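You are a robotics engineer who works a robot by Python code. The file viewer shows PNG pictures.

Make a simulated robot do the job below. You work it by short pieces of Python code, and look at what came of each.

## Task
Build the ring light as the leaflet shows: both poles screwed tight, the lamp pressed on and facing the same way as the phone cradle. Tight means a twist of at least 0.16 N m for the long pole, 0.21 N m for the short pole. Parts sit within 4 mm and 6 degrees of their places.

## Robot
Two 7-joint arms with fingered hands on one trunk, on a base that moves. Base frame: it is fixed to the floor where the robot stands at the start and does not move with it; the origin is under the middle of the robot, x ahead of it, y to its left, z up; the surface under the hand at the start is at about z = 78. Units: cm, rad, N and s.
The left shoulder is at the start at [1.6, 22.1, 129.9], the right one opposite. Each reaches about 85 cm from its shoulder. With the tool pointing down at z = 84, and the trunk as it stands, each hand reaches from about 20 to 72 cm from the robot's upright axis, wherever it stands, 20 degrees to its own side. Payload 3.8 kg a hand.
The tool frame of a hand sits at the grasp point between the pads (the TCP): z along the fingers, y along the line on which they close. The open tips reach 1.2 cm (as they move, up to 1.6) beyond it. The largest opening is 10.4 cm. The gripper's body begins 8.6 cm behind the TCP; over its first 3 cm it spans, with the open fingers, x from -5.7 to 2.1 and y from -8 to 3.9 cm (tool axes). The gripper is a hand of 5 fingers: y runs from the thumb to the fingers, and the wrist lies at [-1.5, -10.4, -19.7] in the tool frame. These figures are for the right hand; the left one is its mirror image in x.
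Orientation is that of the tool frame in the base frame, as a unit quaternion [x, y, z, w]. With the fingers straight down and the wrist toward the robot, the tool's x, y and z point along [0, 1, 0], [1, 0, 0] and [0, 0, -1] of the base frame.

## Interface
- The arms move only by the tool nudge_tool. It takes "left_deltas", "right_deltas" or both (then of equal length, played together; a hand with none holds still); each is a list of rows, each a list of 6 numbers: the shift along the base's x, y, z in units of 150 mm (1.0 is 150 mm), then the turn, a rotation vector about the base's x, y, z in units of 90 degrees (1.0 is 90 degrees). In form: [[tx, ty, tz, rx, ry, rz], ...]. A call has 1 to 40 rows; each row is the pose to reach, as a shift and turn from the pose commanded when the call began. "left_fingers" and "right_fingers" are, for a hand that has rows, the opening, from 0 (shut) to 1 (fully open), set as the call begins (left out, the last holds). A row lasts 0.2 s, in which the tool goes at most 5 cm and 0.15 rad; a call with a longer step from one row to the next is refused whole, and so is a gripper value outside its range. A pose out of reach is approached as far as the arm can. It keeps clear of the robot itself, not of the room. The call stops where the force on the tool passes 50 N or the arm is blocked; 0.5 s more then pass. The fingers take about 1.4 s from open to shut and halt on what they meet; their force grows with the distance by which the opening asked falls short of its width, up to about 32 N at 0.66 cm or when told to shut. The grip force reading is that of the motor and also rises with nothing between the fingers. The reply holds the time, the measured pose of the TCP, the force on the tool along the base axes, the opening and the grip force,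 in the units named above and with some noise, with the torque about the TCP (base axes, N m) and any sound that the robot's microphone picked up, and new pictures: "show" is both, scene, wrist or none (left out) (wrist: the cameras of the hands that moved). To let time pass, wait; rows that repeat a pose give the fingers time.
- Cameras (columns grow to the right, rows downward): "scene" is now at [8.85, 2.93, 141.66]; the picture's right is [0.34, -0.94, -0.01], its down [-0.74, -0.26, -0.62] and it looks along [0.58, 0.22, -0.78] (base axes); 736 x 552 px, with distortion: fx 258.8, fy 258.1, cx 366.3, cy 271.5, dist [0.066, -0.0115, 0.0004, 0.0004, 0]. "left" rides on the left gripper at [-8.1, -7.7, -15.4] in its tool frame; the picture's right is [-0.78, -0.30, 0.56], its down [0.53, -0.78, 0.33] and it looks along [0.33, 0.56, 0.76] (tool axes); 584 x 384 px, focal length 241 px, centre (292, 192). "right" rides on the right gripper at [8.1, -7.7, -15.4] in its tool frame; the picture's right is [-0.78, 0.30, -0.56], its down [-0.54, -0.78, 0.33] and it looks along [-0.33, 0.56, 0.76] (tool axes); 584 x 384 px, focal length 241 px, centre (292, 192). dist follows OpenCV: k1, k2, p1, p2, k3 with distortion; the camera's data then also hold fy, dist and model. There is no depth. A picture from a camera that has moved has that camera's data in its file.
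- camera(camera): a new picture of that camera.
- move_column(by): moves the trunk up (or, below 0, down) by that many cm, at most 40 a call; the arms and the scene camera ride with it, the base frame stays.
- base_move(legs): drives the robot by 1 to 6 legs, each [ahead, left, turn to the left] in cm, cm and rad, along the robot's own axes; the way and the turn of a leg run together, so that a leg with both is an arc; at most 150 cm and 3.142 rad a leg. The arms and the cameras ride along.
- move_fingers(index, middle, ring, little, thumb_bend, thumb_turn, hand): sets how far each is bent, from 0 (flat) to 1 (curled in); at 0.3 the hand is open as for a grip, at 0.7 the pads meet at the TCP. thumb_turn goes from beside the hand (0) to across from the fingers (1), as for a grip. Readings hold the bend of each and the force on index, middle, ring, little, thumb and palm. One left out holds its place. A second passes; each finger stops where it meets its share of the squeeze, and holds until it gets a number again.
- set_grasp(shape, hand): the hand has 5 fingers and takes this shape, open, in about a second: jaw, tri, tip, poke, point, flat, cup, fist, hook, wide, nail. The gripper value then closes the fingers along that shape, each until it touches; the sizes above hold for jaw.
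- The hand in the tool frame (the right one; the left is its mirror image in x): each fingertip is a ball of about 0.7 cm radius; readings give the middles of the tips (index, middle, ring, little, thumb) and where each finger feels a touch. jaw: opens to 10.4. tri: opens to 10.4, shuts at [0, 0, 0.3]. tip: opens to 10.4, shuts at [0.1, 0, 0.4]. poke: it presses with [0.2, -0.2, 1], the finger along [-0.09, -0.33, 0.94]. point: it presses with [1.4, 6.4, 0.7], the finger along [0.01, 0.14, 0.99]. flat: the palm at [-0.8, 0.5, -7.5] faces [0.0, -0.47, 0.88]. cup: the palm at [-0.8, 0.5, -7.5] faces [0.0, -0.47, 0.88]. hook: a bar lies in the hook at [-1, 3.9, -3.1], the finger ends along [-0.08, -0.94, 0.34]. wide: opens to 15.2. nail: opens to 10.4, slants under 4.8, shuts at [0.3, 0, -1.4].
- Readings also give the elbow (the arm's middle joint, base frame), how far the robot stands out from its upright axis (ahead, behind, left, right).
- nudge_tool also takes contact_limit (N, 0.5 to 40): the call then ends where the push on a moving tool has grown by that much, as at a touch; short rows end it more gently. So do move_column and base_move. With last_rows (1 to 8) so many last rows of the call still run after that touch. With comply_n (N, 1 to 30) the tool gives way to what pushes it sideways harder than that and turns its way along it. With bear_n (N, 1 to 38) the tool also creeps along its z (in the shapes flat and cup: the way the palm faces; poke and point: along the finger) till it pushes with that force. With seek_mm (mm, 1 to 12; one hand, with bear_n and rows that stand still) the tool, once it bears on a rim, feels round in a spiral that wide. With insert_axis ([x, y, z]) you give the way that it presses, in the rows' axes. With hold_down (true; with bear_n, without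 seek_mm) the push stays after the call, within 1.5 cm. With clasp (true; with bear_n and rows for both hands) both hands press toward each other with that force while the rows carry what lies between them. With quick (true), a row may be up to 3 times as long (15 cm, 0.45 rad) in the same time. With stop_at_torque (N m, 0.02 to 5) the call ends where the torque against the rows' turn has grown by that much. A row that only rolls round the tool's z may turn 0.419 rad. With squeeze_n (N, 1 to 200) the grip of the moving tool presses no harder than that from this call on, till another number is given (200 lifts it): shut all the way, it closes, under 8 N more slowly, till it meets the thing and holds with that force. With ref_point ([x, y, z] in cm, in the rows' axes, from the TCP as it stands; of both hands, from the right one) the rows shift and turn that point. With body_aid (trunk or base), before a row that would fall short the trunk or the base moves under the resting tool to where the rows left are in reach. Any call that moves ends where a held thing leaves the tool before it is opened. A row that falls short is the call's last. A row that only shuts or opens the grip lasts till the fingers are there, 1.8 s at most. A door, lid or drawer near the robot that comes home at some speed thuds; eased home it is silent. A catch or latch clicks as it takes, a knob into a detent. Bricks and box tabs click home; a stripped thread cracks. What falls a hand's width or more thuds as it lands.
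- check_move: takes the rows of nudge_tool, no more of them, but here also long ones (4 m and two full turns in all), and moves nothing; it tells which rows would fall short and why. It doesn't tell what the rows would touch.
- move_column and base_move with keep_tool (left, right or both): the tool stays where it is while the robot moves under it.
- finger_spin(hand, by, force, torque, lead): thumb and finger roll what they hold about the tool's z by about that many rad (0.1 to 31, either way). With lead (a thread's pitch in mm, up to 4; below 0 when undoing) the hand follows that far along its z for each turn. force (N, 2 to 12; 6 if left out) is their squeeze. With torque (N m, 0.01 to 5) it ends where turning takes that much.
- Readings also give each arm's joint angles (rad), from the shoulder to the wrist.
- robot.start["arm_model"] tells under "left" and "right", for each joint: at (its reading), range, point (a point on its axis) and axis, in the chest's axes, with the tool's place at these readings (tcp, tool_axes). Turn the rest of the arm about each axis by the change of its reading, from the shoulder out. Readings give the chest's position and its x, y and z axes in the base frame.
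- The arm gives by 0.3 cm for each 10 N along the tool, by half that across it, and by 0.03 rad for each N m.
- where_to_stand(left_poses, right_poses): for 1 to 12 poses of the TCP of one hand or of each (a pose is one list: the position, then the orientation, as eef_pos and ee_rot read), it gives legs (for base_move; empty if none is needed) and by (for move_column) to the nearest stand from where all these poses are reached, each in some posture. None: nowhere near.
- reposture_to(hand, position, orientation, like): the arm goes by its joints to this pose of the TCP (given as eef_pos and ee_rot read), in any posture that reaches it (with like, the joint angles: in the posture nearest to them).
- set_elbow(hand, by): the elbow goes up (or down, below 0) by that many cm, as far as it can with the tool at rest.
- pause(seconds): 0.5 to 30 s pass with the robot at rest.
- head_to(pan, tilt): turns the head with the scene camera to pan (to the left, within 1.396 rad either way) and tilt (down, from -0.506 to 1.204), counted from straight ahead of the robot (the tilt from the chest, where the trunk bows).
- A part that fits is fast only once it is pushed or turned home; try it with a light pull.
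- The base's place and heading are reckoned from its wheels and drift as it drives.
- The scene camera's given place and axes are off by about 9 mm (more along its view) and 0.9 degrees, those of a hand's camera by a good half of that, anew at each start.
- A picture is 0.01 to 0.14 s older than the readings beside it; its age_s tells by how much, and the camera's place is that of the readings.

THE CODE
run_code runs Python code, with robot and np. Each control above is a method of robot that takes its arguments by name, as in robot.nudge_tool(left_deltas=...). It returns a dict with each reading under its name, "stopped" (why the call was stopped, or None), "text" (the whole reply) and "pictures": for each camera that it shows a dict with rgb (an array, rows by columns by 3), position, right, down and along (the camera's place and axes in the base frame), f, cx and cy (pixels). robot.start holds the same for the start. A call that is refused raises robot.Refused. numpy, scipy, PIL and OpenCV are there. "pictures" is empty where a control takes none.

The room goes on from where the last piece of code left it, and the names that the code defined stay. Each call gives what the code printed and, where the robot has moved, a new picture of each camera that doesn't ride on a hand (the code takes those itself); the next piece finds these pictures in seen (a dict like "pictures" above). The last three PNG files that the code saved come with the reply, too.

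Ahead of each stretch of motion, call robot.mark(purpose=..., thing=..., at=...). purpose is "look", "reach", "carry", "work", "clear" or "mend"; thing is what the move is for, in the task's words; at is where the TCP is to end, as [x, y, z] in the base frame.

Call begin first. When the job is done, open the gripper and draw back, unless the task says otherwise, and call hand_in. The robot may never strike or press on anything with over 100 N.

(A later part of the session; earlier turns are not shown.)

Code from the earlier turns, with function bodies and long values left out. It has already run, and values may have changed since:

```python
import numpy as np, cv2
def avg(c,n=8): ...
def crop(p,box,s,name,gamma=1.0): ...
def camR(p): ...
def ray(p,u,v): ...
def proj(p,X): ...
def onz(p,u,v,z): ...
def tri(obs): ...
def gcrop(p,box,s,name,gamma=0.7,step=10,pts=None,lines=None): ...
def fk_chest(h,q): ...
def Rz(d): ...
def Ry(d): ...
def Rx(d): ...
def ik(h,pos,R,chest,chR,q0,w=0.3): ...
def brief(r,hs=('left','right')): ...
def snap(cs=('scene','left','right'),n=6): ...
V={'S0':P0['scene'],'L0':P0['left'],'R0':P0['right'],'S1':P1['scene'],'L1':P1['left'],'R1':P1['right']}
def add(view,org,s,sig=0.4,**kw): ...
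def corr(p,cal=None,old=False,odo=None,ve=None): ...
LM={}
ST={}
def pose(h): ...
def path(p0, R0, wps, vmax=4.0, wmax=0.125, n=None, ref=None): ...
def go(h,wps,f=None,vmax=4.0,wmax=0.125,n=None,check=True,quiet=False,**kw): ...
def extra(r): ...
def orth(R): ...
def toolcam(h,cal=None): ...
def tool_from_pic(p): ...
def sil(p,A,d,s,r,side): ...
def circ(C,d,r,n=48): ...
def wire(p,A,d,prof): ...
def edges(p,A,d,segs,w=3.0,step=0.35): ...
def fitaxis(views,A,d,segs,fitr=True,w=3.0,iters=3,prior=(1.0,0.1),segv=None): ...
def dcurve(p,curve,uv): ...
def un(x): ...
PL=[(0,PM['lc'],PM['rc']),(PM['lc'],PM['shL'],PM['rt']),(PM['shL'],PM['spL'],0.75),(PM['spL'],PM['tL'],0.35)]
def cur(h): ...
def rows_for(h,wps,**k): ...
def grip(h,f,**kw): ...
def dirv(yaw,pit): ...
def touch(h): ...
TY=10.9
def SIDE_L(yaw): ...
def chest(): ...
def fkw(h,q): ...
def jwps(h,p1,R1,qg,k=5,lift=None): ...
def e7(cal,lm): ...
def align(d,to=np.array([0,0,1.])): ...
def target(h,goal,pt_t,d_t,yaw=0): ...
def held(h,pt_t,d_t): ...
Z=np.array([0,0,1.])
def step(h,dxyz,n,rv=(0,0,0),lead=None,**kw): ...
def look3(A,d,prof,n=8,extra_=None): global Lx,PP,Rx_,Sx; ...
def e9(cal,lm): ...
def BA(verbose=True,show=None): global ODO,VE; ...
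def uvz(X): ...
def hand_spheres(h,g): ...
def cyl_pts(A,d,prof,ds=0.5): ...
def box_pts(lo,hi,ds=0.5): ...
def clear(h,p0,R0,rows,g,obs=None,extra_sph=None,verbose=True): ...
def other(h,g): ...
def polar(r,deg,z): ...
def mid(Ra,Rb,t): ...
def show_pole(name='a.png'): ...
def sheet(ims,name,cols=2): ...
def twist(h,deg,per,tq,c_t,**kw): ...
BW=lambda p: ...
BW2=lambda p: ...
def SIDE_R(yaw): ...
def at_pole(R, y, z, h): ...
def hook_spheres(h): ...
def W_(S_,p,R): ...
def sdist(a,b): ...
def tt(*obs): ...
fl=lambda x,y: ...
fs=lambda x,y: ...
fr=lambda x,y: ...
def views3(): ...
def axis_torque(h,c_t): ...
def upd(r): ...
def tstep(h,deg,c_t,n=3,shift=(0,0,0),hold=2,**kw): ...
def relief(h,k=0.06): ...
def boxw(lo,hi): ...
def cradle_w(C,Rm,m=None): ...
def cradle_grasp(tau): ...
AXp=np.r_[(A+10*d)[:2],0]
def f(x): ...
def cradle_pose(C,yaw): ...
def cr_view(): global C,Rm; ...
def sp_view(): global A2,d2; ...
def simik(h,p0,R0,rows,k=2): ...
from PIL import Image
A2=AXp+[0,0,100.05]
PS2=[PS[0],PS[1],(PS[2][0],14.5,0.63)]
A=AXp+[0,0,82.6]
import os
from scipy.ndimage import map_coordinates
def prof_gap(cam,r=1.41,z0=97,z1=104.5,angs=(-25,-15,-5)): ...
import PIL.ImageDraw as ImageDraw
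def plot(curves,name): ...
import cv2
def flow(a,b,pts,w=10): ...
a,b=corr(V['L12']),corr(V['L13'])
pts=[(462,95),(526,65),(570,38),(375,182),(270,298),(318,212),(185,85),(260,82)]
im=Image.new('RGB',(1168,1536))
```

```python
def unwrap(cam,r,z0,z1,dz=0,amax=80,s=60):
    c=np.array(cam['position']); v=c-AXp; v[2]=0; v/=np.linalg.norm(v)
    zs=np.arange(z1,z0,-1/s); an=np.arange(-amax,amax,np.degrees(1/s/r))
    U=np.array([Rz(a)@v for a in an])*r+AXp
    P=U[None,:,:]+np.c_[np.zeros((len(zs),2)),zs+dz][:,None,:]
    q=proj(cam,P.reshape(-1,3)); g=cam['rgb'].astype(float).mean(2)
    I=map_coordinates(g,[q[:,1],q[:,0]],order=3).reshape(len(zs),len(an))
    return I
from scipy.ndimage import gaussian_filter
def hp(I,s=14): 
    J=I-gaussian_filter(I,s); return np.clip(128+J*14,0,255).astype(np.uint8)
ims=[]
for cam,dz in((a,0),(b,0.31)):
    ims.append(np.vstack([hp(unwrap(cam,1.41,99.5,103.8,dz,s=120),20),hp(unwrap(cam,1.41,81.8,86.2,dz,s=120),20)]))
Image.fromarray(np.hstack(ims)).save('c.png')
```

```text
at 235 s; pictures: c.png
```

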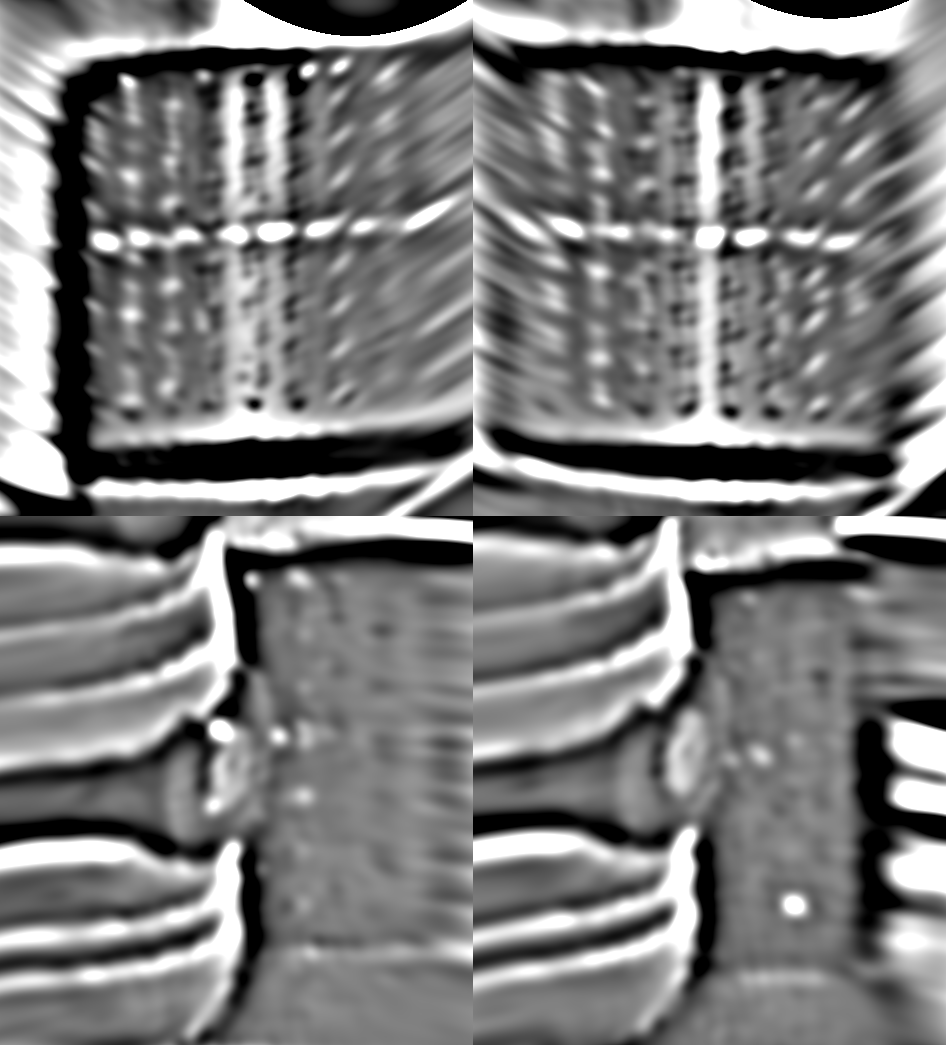

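```python
p,R=tool_from_pic(PP['right'])
for (u,v,zt,nm) in ((297.3,227.6,-0.45,'top'),(286.3,231.5,1.3,'shoulder')):
    o,d=ray(Rx_,u,v); ot=R.T@(o-p); dt=R.T@d
    for dz in(-0.2,0,0.2): print(nm,(ot+dt*(zt+dz-ot[2])/dt[2]).round(2))
# fit the pole in this picture
gcrop(Rx_,(265,205,320,260),18,'a.png',0.6,5,lines=[circ(p+R@np.array([0,0,1.3]),Z,1.12),circ(p+R@np.array([0,0,-0.2]),Z,0.63)])
gcrop(Sx,(462,185,500,220),26,'b.png',0.7,5,lines=wire(Sx,A2,Z,PS2))
print({k:np.round(v,2) for k,v in LM.items()})
```

```text
top [ 0.43 -0.1  -0.65]
top [ 0.33  0.01 -0.45]
top [ 0.22  0.13 -0.25]
shoulder [ 0.39 -0.    1.1 ]
shoulder [0.3 0.1 1.3]
shoulder [0.2 0.2 1.5]
{'b2': array([78.86, 25.36, 91.83]), 'b4': array([83.81,  5.86, 91.6 ]), 'b5': array([69.7 , 33.34, 79.96]), 'bFL': array([58.54, 56.07, 78.92]), 'bFR': array([70.94, -8.77, 78.91]), 'bNL': array([33.09, 51.17, 78.91]), 'bNR': array([ 45.5 , -13.63,  78.91]), 'bf': array([73.08, 21.21, 80.19]), 'ch': array([57.25, 33.91, 81.21]), 'l5': array([73.19, 34.23, 86.42]), 'lbl': array([67.49, 38.81, 78.36]), 'lbr': array([79.02, -2.07, 77.57]), 'lf': array([77.35, 22.35, 88.05]), 'st': array([49.29, 19.69, 83.86]), 'tFL': array([87.56, 70.65, 78.09]), 'tNL': array([28.35, 59.25, 78.1 ]), 'tNR': array([ 44.31, -22.86,  78.1 ]), 'ltip': array([56.34, 50.98, 81.1 ]), 'stip': array([54.65, 43.41, 81.13]), 'ltr': array([ 92.51,   1.93, 104.59]), 'p7f': array([49.47, 19.29, 85.61]), 'p7s': array([ 49.47,  19.5 , 100.47]), 'p7t': array([ 49.43,  19.57, 103.83]), 'sb': array([49.27, 19.68, 82.44]), 'p9s': array([49.2 , 19.68, 98.04]), 'p9t': array([ 49.24,  19.7 , 101.5 ]), 'ri9': array([ 51.8 ,  21.43, 103.75]), 'rt9': array([ 46.92,  17.92, 103.63])}
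at 235 s; pictures: a.png, b.png
```

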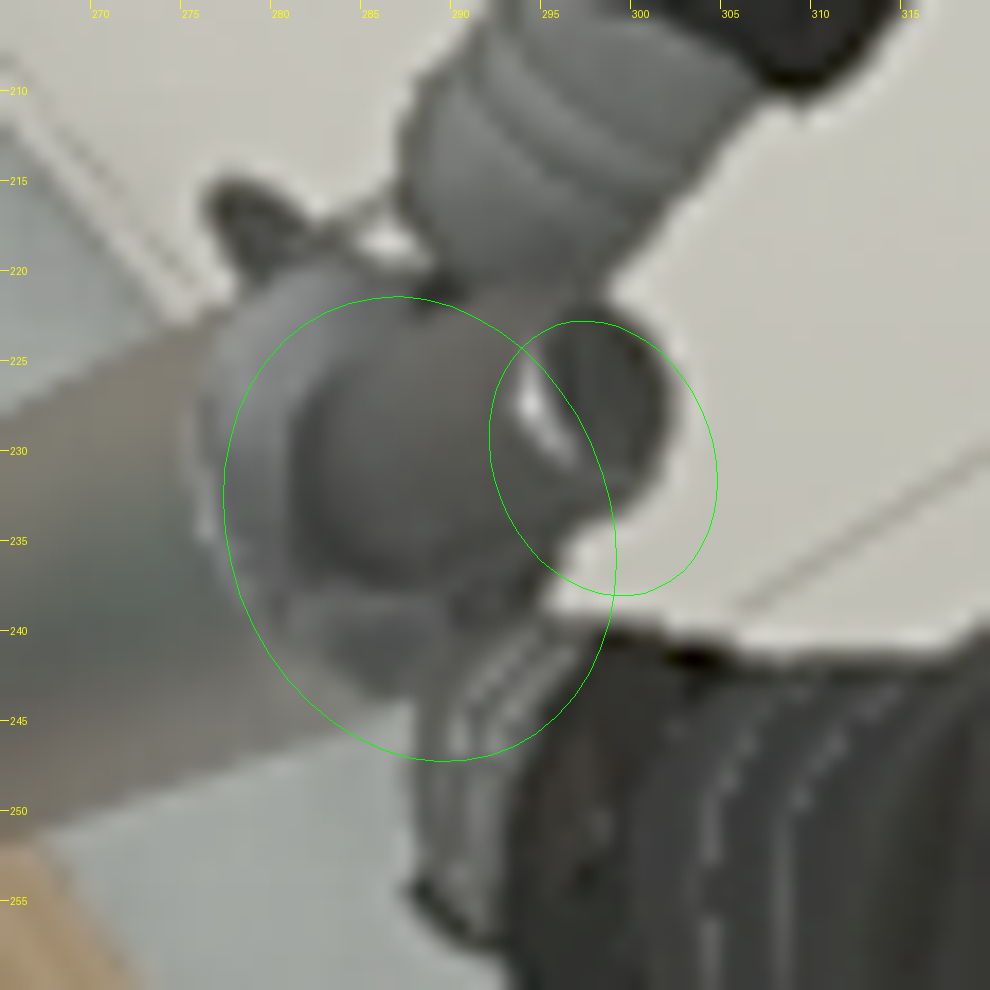

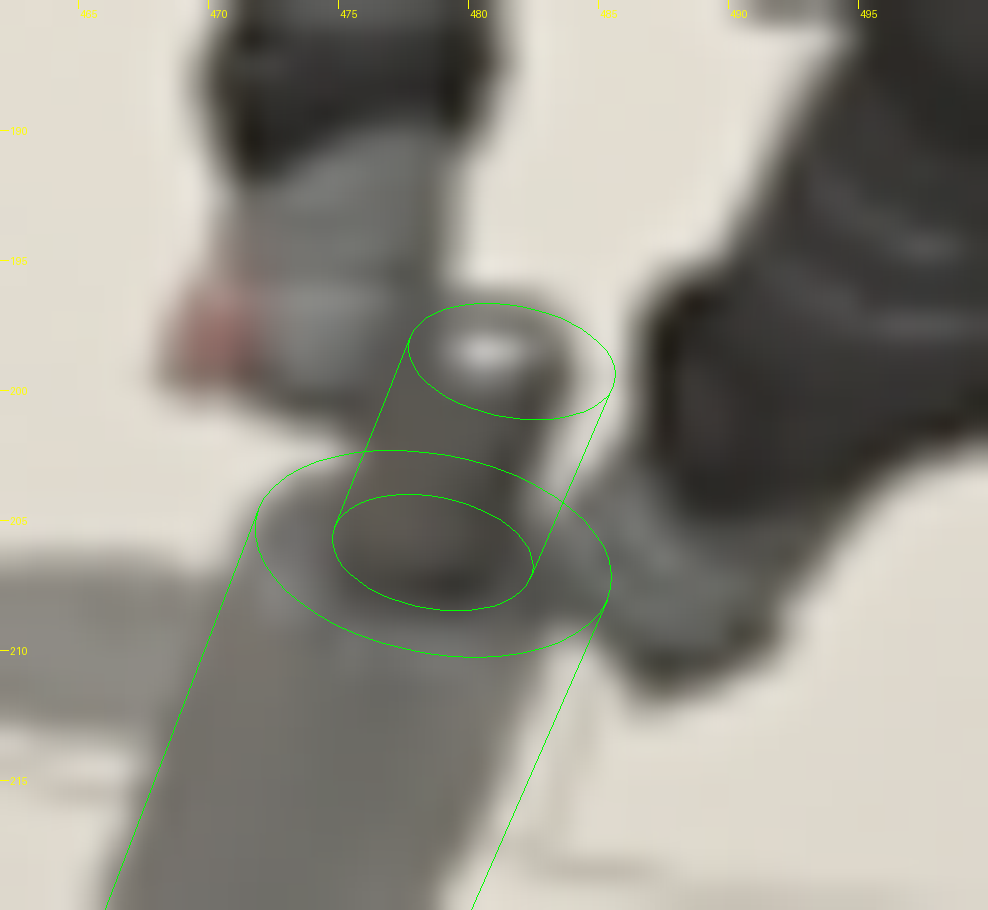

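```python
p,R=cur('right')
r=step('right',R@np.array([0.27,0.04,0]),2)
r=upd(robot.finger_spin(hand='right',by=6.5,force=7,torque=0.05,lead=2.5)); brief(r); extra(r); touch('right')
look3(0,0,0); V['L14']=PP['left']
plot([prof_gap(corr(V['L13'])),prof_gap(Lx)],'p.png')
gcrop(Lx,(100,0,280,130),6,'b.png',0.5,10)
p,R=tool_from_pic(PP['right'])
gcrop(Rx_,(190,190,330,310),8,'a.png',0.6,10,lines=[circ(p+R@np.array([0,0,1.3]),Z,1.12)])
```

```text
t 236.8 stopped: None
  right pos [50.18, 20.43, 114.19] q [0.451, 0.892, 0.002, 0.001] F [-0.4, 0.4, 0.1] T [0.01, -0.01, 0.0] gap 1.61 grip 0.0
    joints [1.065, 0.387, -0.841, 1.787, 0.759, -1.578, 0.539] elbow [31.71, -13.73, 118.05] ff [0.0, 0.1, 0.0, 0.0, 0.1, 0.1]
  >> right joints allow a turn about the tool's z of: [2.443, -2.094]
t 267.3 stopped: None
  left pos [46.5, 23.75, 83.21] q [0.833, 0.396, 0.163, 0.351] F [-0.2, -1.3, 10.7] T [-0.04, 0.01, -0.01] gap 0.35 grip 0.0
    joints [0.443, 0.616, -1.129, 1.326, 0.311, 0.393, 0.386] elbow [5.83, 50.5, 107.06] ff [0.0, 0.0, 0.0, 0.1, 11.3, 0.0]
  right pos [50.07, 20.51, 114.11] q [0.973, 0.23, 0.002, 0.001] F [1.4, -0.1, -0.5] T [-0.02, -0.04, -0.01] gap 1.64 grip 0.0
    joints [1.772, 0.03, -1.696, 1.189, 1.333, -2.007, 2.349] elbow [33.64, -2.06, 134.26] ff [0.1, 0.0, 0.1, 0.1, 0.0, 0.0]
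  >> fingers rolled: 6.51
  >> strokes: 5
  gap 1.64 grip 0.0 ff [0.1, 0.0, 0.1, 0.1, 0.0, 0.0] 
  tips [[0.15, 1.65, 0.45], [-0.88, -0.41, -4.68], [-2.5, -0.66, -5.59], [-3.63, -0.82, -6.2], [-0.01, -1.71, 0.41]] 
  touch None
at 267 s; pictures: scene, p.png, b.png, a.png
```

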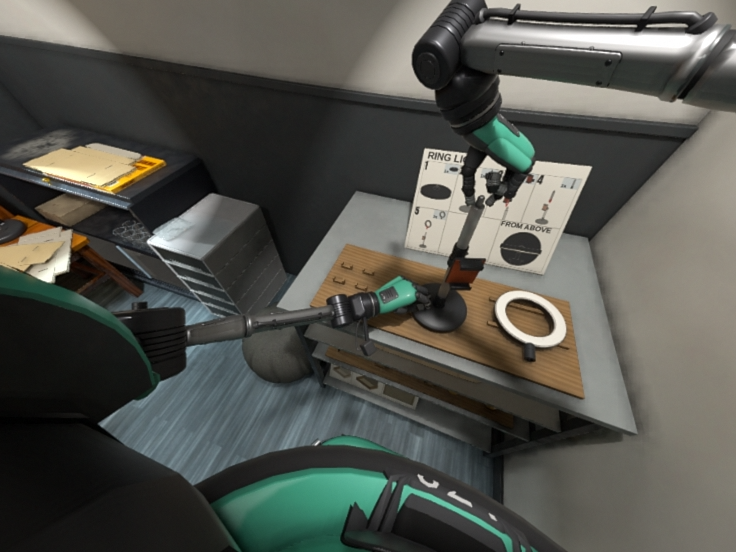

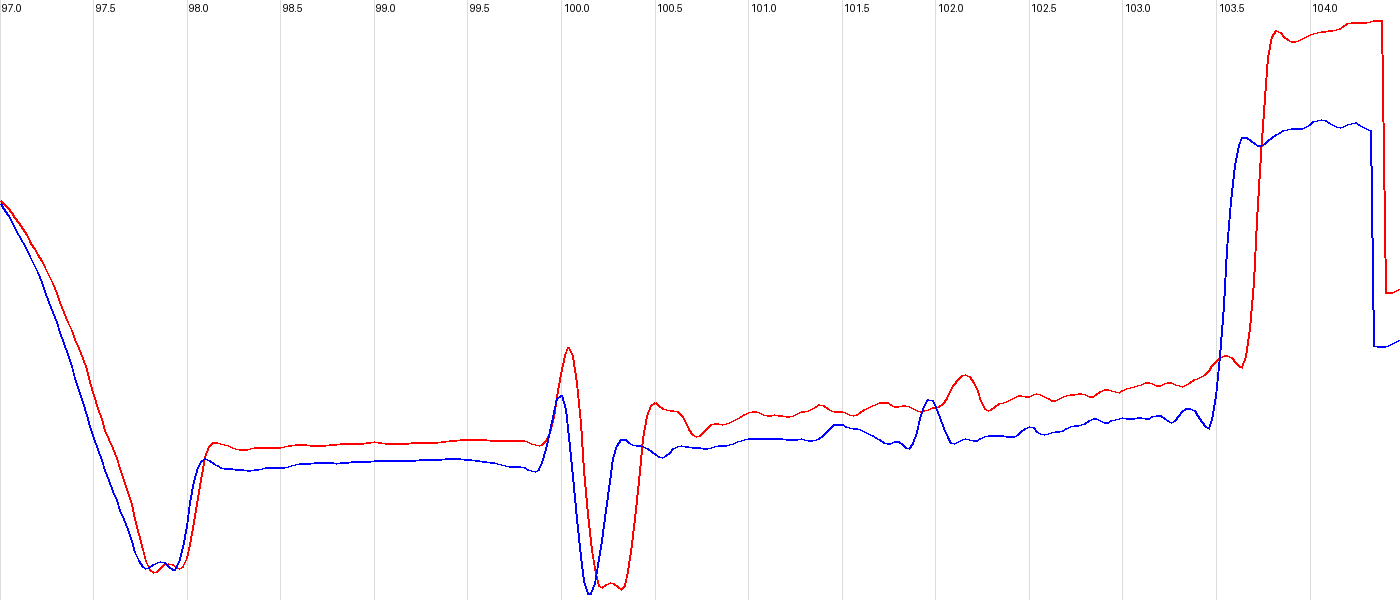

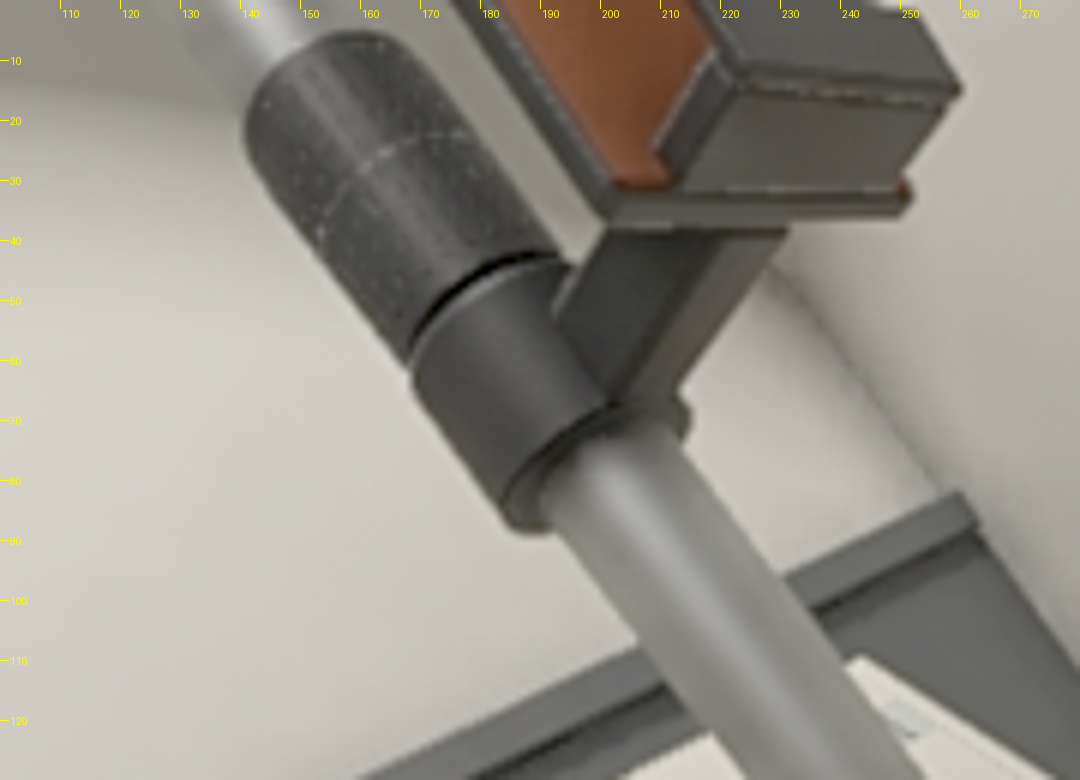

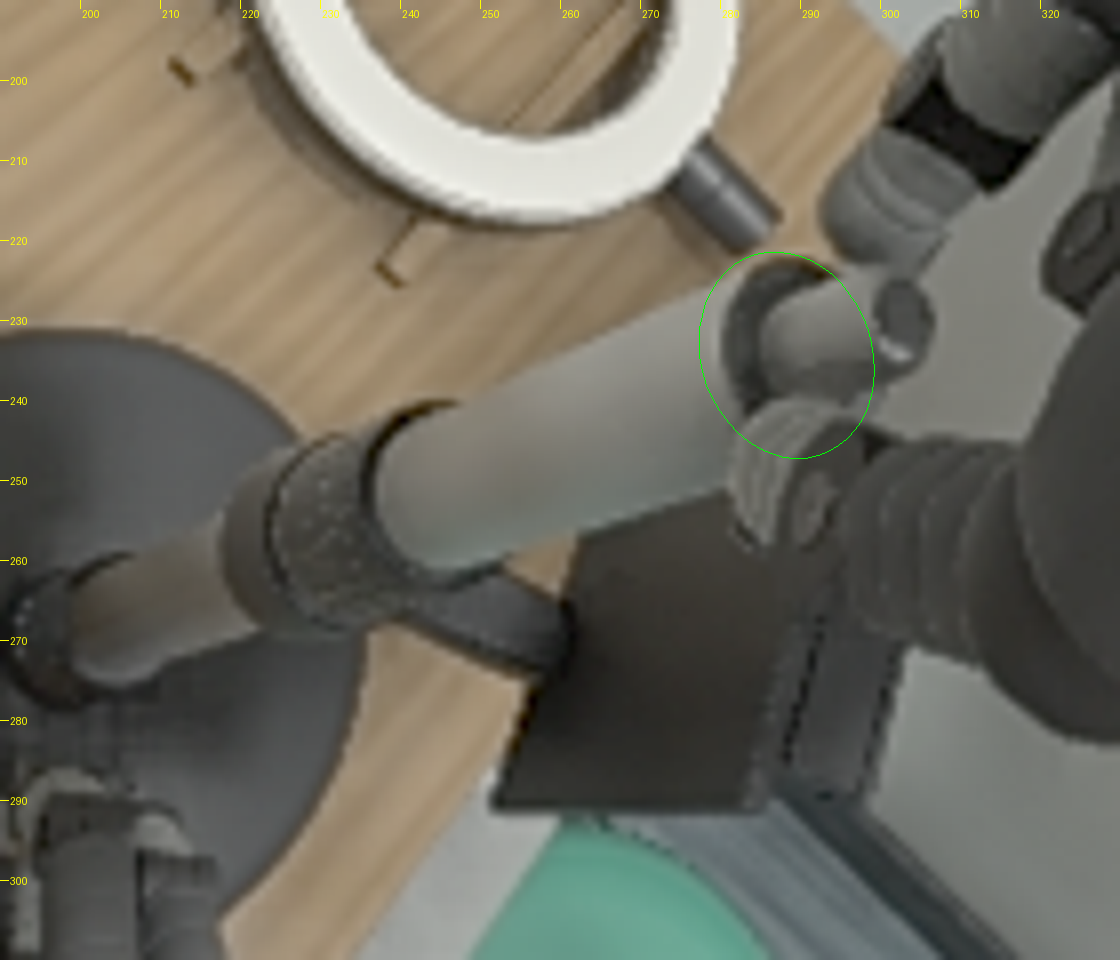

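```python
V['R14']=PP['right']; V['S14']=PP['scene']
p,R=cur('right'); print(p, np.degrees(np.arctan2(R[1,1],R[0,1]))-TY, ST['stands out'])
rows=[[0,0,0,0,0,a/90] for a in range(8,209,8)]
simik('right',p,R,rows)
print(ST['text'])
```

```text
[ 50.076  20.664 114.073] -74.33292531755303 [54.3, 33.6, 44.6, 34.0]
elbow V [-9.5, -12.3, -15.2, -18.1, -20.8, -23.1, -24.6, -25.2, -24.8, -23.4, -21.0, -17.8, -13.8, -11.4] end q [ 1.58  0.13 -1.35  0.73  2.05 -1.79 -1.62] 0.0
time_s: 267.3
left_eef_pos: [46.5, 23.75, 83.21]
left_ee_rot: [0.833, 0.396, 0.163, 0.351]
left_wrist_force: [-0.2, -1.3, 10.7]
left_mean force: [-0.2, -0.49, 11.49]
left_still pressing with: 12
left_torque: [-0.04, 0.01, -0.01]
left_finger_gap: 0.35
left_grip_force: 0.0
left_shape: tri
left_bend: [0.69, 0.69, 0.95, 0.96, 0.69, 1.0]
left_finger forces: [0.0, 0.0, 0.0, 0.1, 11.3, 0.0]
left_fingertips: [[-0.84, 0.75, 0.35], [0.79, 0.76, 0.39], [2.56, -0.71, -5.52], [3.63, -0.73, -6.16], [0.06, -0.85, 0.17]]
left_touch: [-, -, -, -, [-0.39, -0.95, 1.14]]
left_joint angles: [0.443, 0.616, -1.129, 1.326, 0.311, 0.393, 0.386]
left_elbow: [5.83, 50.5, 107.06]
right_eef_pos: [50.07, 20.51, 114.11]
right_ee_rot: [0.973, 0.23, 0.002, 0.001]
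right_wrist_force: [1.4, -0.1, -0.5]
right_mean force: [0.38, -0.33, 0.42]
right_torque: [-0.02, -0.04, -0.01]
right_finger_gap: 1.64
right_grip_force: 0.0
right_shape: tip
right_bend: [0.62, 0.93, 0.95, 0.96, 0.63, 1.0]
right_finger forces: [0.1, 0.0, 0.1, 0.1, 0.0, 0.0]
right_fingertips: [[0.15, 1.65, 0.45], [-0.88, -0.41, -4.68], [-2.5, -0.66, -5.59], [-3.63, -0.82, -6.2], [-0.01, -1.71, 0.41]]
right_joint angles: [1.772, 0.03, -1.696, 1.189, 1.333, -2.007, 2.349]
right_elbow: [33.64, -2.06, 134.26]
trunk travel left (down, up): [-37.1, 8.5]
robot x, y, heading: [-0.06, 12.18, 0.19]
stands out: [54.3, 33.6, 44.6, 34.0]
chest position: [-2.72, 11.42, 129.77]
chest axes: [[0.9819, 0.1884, -0.0211], [-0.1884, 0.9821, 0.0], [0.0207, 0.004, 0.9998]]
head pan, tilt: [0.351, 0.88]
fingers rolled: 6.51
strokes: 5
at 267 s; pictures: none, as the robot has not moved
```

```python
p,R=tool_from_pic(PP['right'])
for (u,v,zt,nm) in ((302.6,230.0,-0.55,'top'),):
    o,d=ray(Rx_,u,v); ot=R.T@(o-p); dt=R.T@d
    for dz in(-0.4,-0.2,0,0.2): print(nm,(ot+dt*(zt+dz-ot[2])/dt[2]).round(2))
A3=AXp+[0,0,99.85]
gcrop(Rx_,(265,205,320,260),18,'a.png',0.6,5,lines=wire(Rx_,A3,Z,PS2))
gcrop(Sx,(455,180,500,220),24,'b.png',0.7,5,lines=wire(Sx,A3,Z,PS2),pts=np.array([p+R@np.array(t) for t in ST['right_fingertips']]))
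print(R.T@(AXp+[0,0,114]-p))
```

```text
top [ 0.08 -0.2  -0.95]
top [-0.03 -0.08 -0.75]
top [-0.15  0.03 -0.55]
top [-0.26  0.14 -0.35]
[0.131 0.202 0.075]
at 267 s; pictures: a.png, b.png
```

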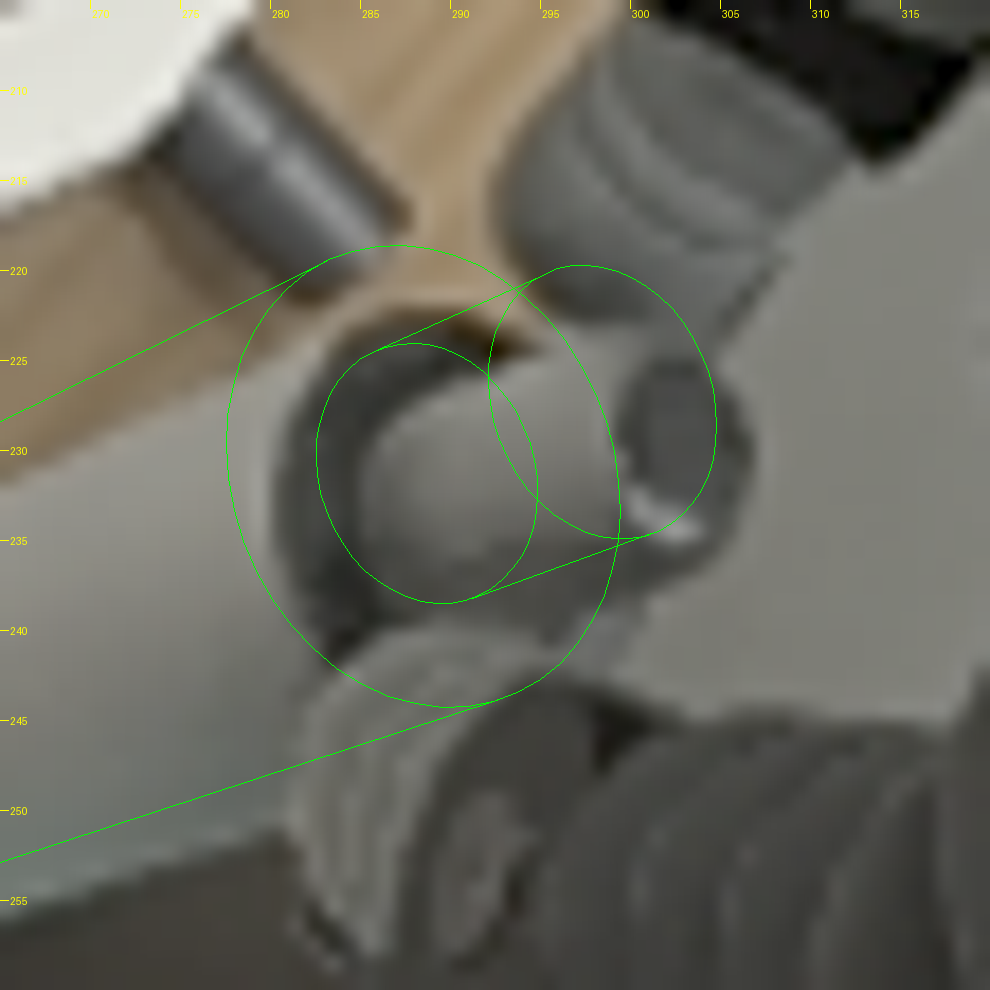

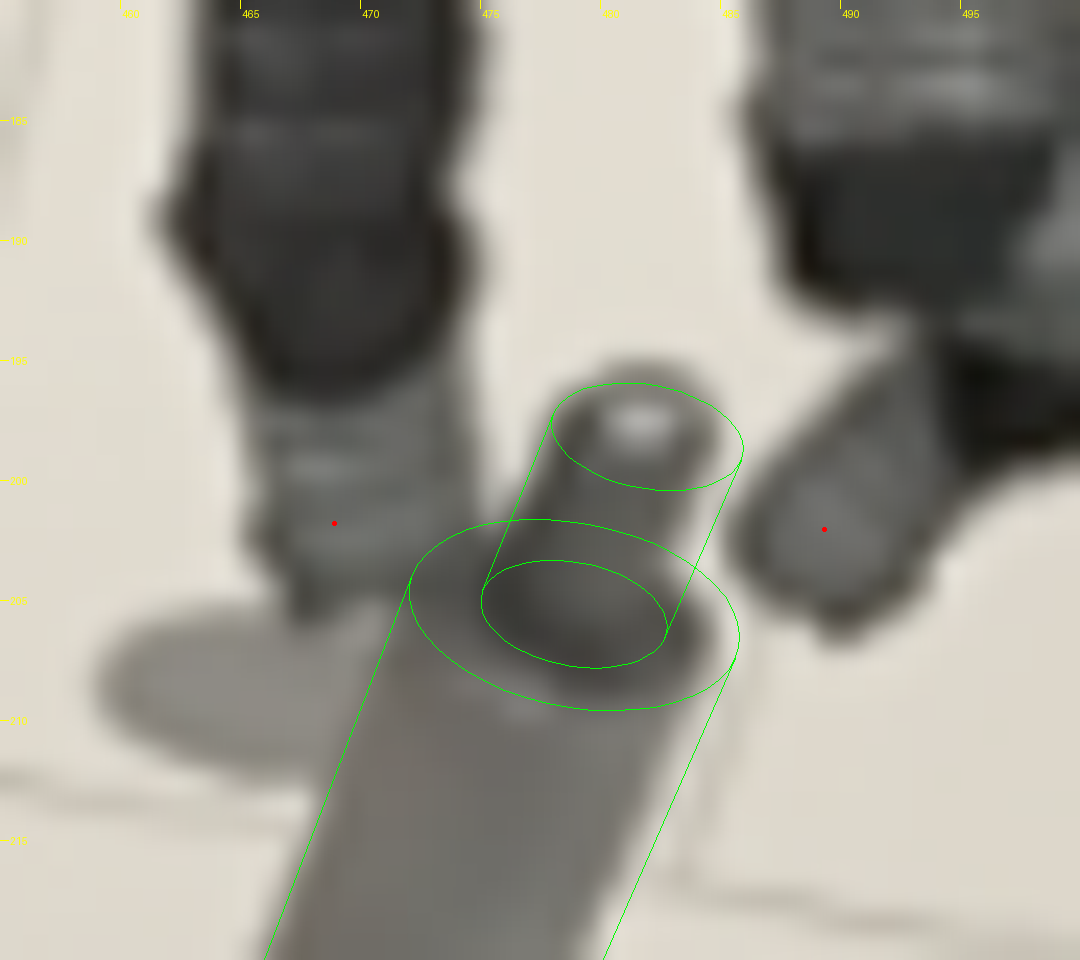

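```python
r=upd(robot.finger_spin(hand='right',by=8,force=11)); brief(r); extra(r); touch('right')
look3(0,0,0); V['L15']=PP['left']
plot([prof_gap(corr(V['L14'])),prof_gap(Lx)],'p.png')
gcrop(Lx,(100,0,280,130),6,'b.png',0.5,10)
p,R=tool_from_pic(PP['right'])
gcrop(Rx_,(190,190,330,310),8,'a.png',0.6,10,lines=[circ(p+R@np.array([0,0,1.3]),Z,1.12)])
```

```text
t 290.1 stopped: None
  left pos [46.49, 23.52, 83.23] q [0.832, 0.396, 0.165, 0.351] F [1.5, -2.3, 12.0] T [-0.07, -0.03, 0.03] gap 0.42 grip 0.1
    joints [0.443, 0.613, -1.129, 1.321, 0.311, 0.396, 0.384] elbow [5.92, 50.21, 106.88] ff [0.1, 0.0, 0.0, 0.0, 11.6, 0.0]
  right pos [50.1, 20.47, 114.09] q [0.973, 0.23, 0.002, 0.001] F [0.1, 0.1, -0.4] T [0.01, -0.01, -0.03] gap 1.03 grip 0.1
    joints [1.772, 0.03, -1.696, 1.189, 1.333, -2.007, 2.349] elbow [33.64, -2.06, 134.26] ff [0.0, 0.0, 0.0, 0.0, 0.0, 0.1]
  >> fingers rolled: 8.168
  >> strokes: 10
  gap 1.03 grip 0.1 ff [0.0, 0.0, 0.0, 0.0, 0.0, 0.1] 
  tips [[0.62, 1.34, 0.36], [-0.93, -0.28, -5.12], [-2.52, -0.69, -5.85], [-3.51, -0.61, -6.37], [-0.51, -1.38, 0.25]] 
  touch None
at 290 s; pictures: scene, p.png, b.png, a.png
```

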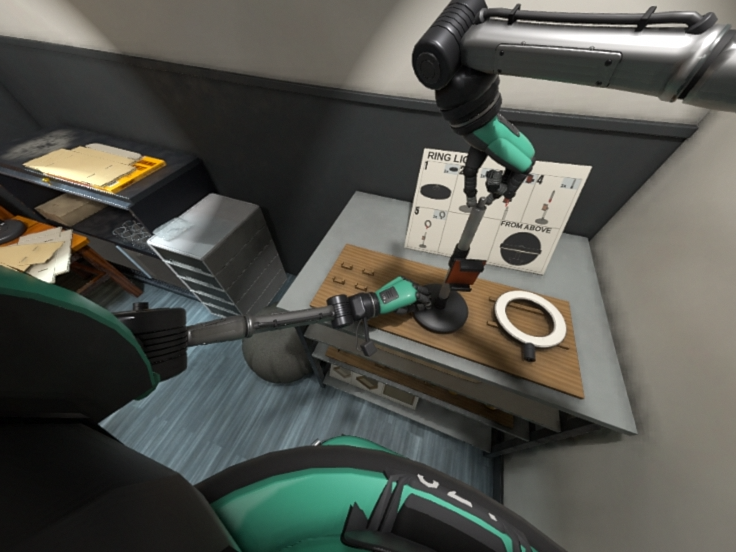

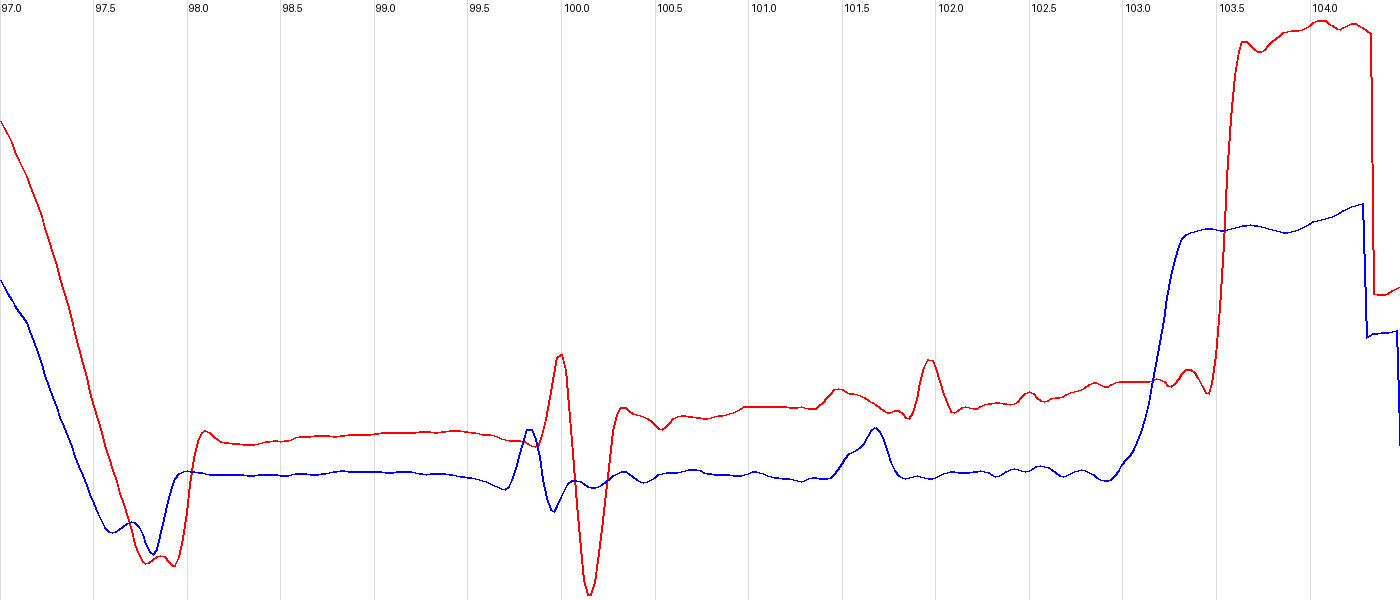

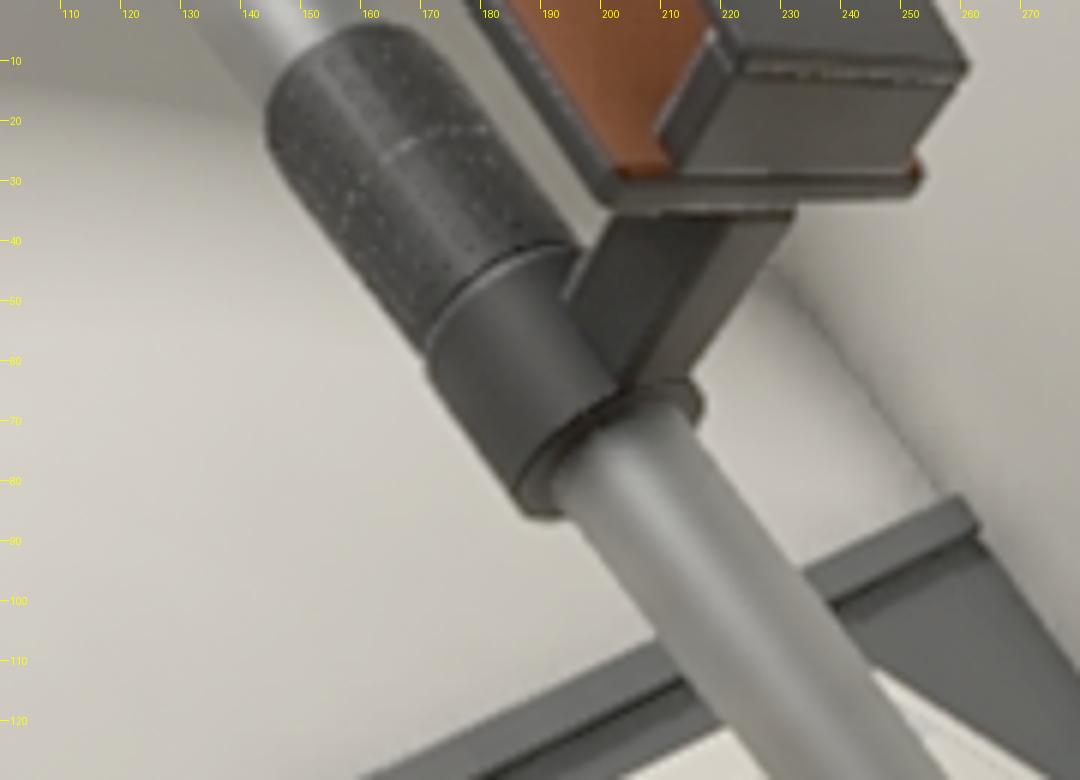

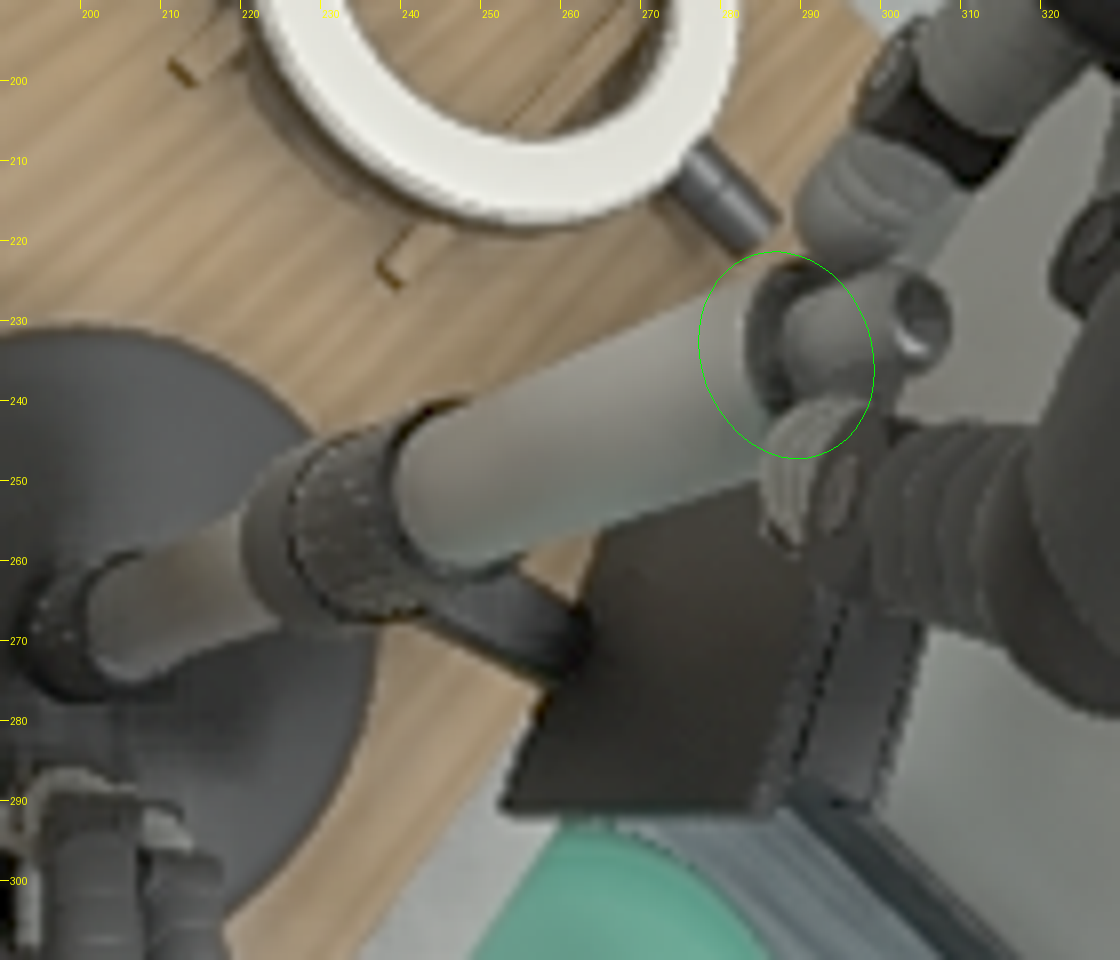

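```python
V['R15']=PP['right']; V['S15']=PP['scene']
p,R=tool_from_pic(PP['right'])
def spig_tool(cam,u,v,zt):
    o,d=ray(cam,u,v); ot=R.T@(o-p); dt=R.T@d; return ot+dt*(zt-ot[2])/dt[2]
for zt in(-0.6,-0.4,-0.2): print(spig_tool(Rx_,304.8,229.3,zt).round(2))
a,b=corr(V['R14']),Rx_
print('flow right',flow(a,b,[(212,199),(238,224),(284,218),(222,234),(235,280),(236,250),(251,290),(260,269)],6))
a,b=corr(V['S14']),Sx
print('flow scene',flow(a,b,[(490,298),(488,323),(528,355),(465,312),(440,332),(481,198),(484,260),(443,283)],4))
a,b=corr(V['L14']),Lx
print('flow left',flow(a,b,[(462,95),(526,65),(390,200),(375,182),(270,298),(318,212),(185,85),(260,82)],8))
A3=AXp+[0,0,99.7]
gcrop(Sx,(405,180,505,340),7,'b.png',0.6,10,lines=wire(Sx,A3,Z,PS2)+wire(Sx,A,Z,PL))
gcrop(Lx,(120,0,400,310),3.6,'c.png',0.6,10,lines=wire(Lx,A3,Z,PS2)+wire(Lx,A,Z,PL))
```

```text
[-0.29  0.17 -0.6 ]
[-0.41  0.28 -0.4 ]
[-0.52  0.4  -0.2 ]
flow right [[-0.2   0.24]
 [-0.03  0.23]
 [ 0.31  0.34]
 [ 0.96 -0.72]
 [ 1.82 -1.35]
 [ 2.37 -0.43]
 [ 1.15  0.32]
 [ 1.46  0.41]]
flow scene [[ -0.14  -0.06]
 [  0.05  -0.01]
 [ -0.2    0.02]
 [  1.37   0.68]
 [  0.6    0.98]
 [ 14.44 -11.35]
 [  0.58   1.54]
 [  0.69   0.6 ]]
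flow left [[-0.21  0.58]
 [-0.02  0.63]
 [ 2.5  -1.77]
 [ 2.95 -1.6 ]
 [ 1.32 -2.23]
 [ 2.14 -1.54]
 [ 2.18 -2.31]
 [-0.04  0.5 ]]
at 290 s; pictures: b.png, c.png
```

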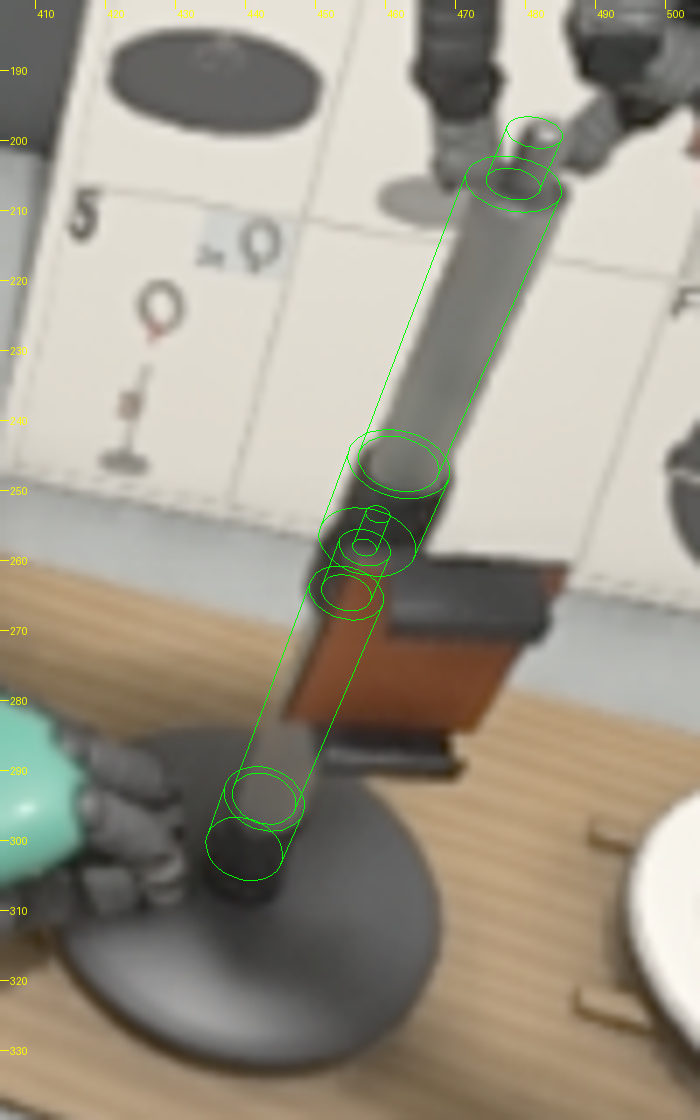

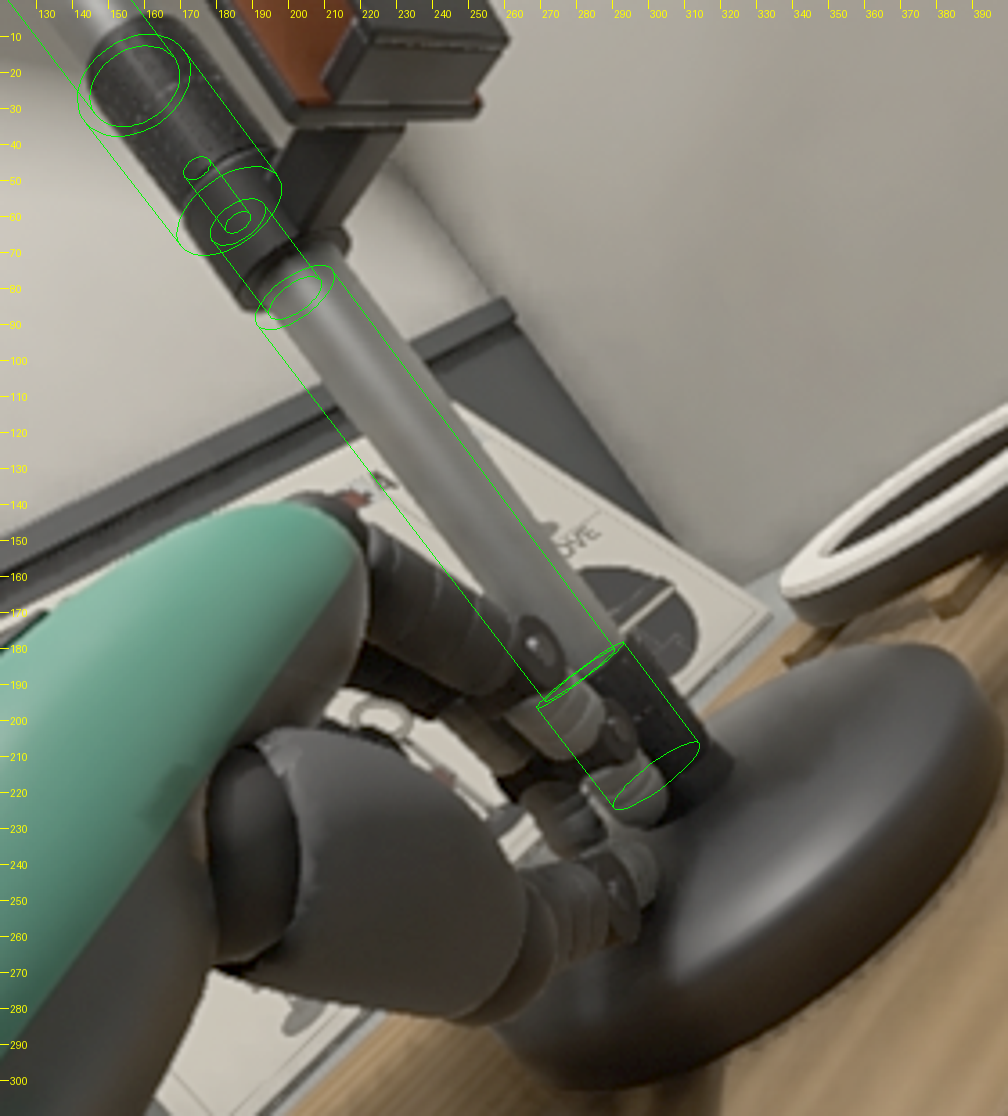

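```python
AXp=np.array([50.11,20.22,0.0]); A=AXp+[0,0,82.6]; A3=AXp+[0,0,99.75]
p,R=cur('right'); c=p+R@np.array([-0.4,0.28,0]); R1=Rz(40)@R
p1=c-R1@np.array([0.1,0,0]); p1[2]=p[2]-0.1
r=go('right',[(p1,R1)],f=0.28)
print(uvz(np.array(ST['right_elbow'])))
look3(0,0,0); p,R=tool_from_pic(PP['right'])
gcrop(Rx_,(265,205,320,260),18,'a.png',0.6,5,lines=[circ(p+R@np.array([0.1,0,1.25]),Z,1.12),circ(p+R@np.array([0.1,0,1.25]),Z,0.63),circ(p+R@np.array([0.1,0,-0.55]),Z,0.4)])
gcrop(Sx,(455,180,500,220),24,'b.png',0.7,5,lines=wire(Sx,A3,Z,PS2),pts=np.array([p+R@np.array(t) for t in ST['right_fingertips']]))
```

```text
t 292.3 stopped: None
  right pos [49.85, 20.0, 113.93] q [0.837, 0.547, 0.004, 0.0] F [0.2, -0.2, 0.4] T [-0.01, -0.01, 0.01] gap 2.69 grip 0.0
    joints [1.888, 0.274, -1.812, 1.621, 1.237, -1.623, 1.929] elbow [33.85, -9.29, 138.25] ff [0.0, 0.0, 0.2, 0.0, 0.0, 0.0]
  >> right joints allow a turn about the tool's z of: [1.396, -3.316]
[ 31.483 -15.523 138.25 ]
at 292 s; pictures: scene, a.png, b.png
```

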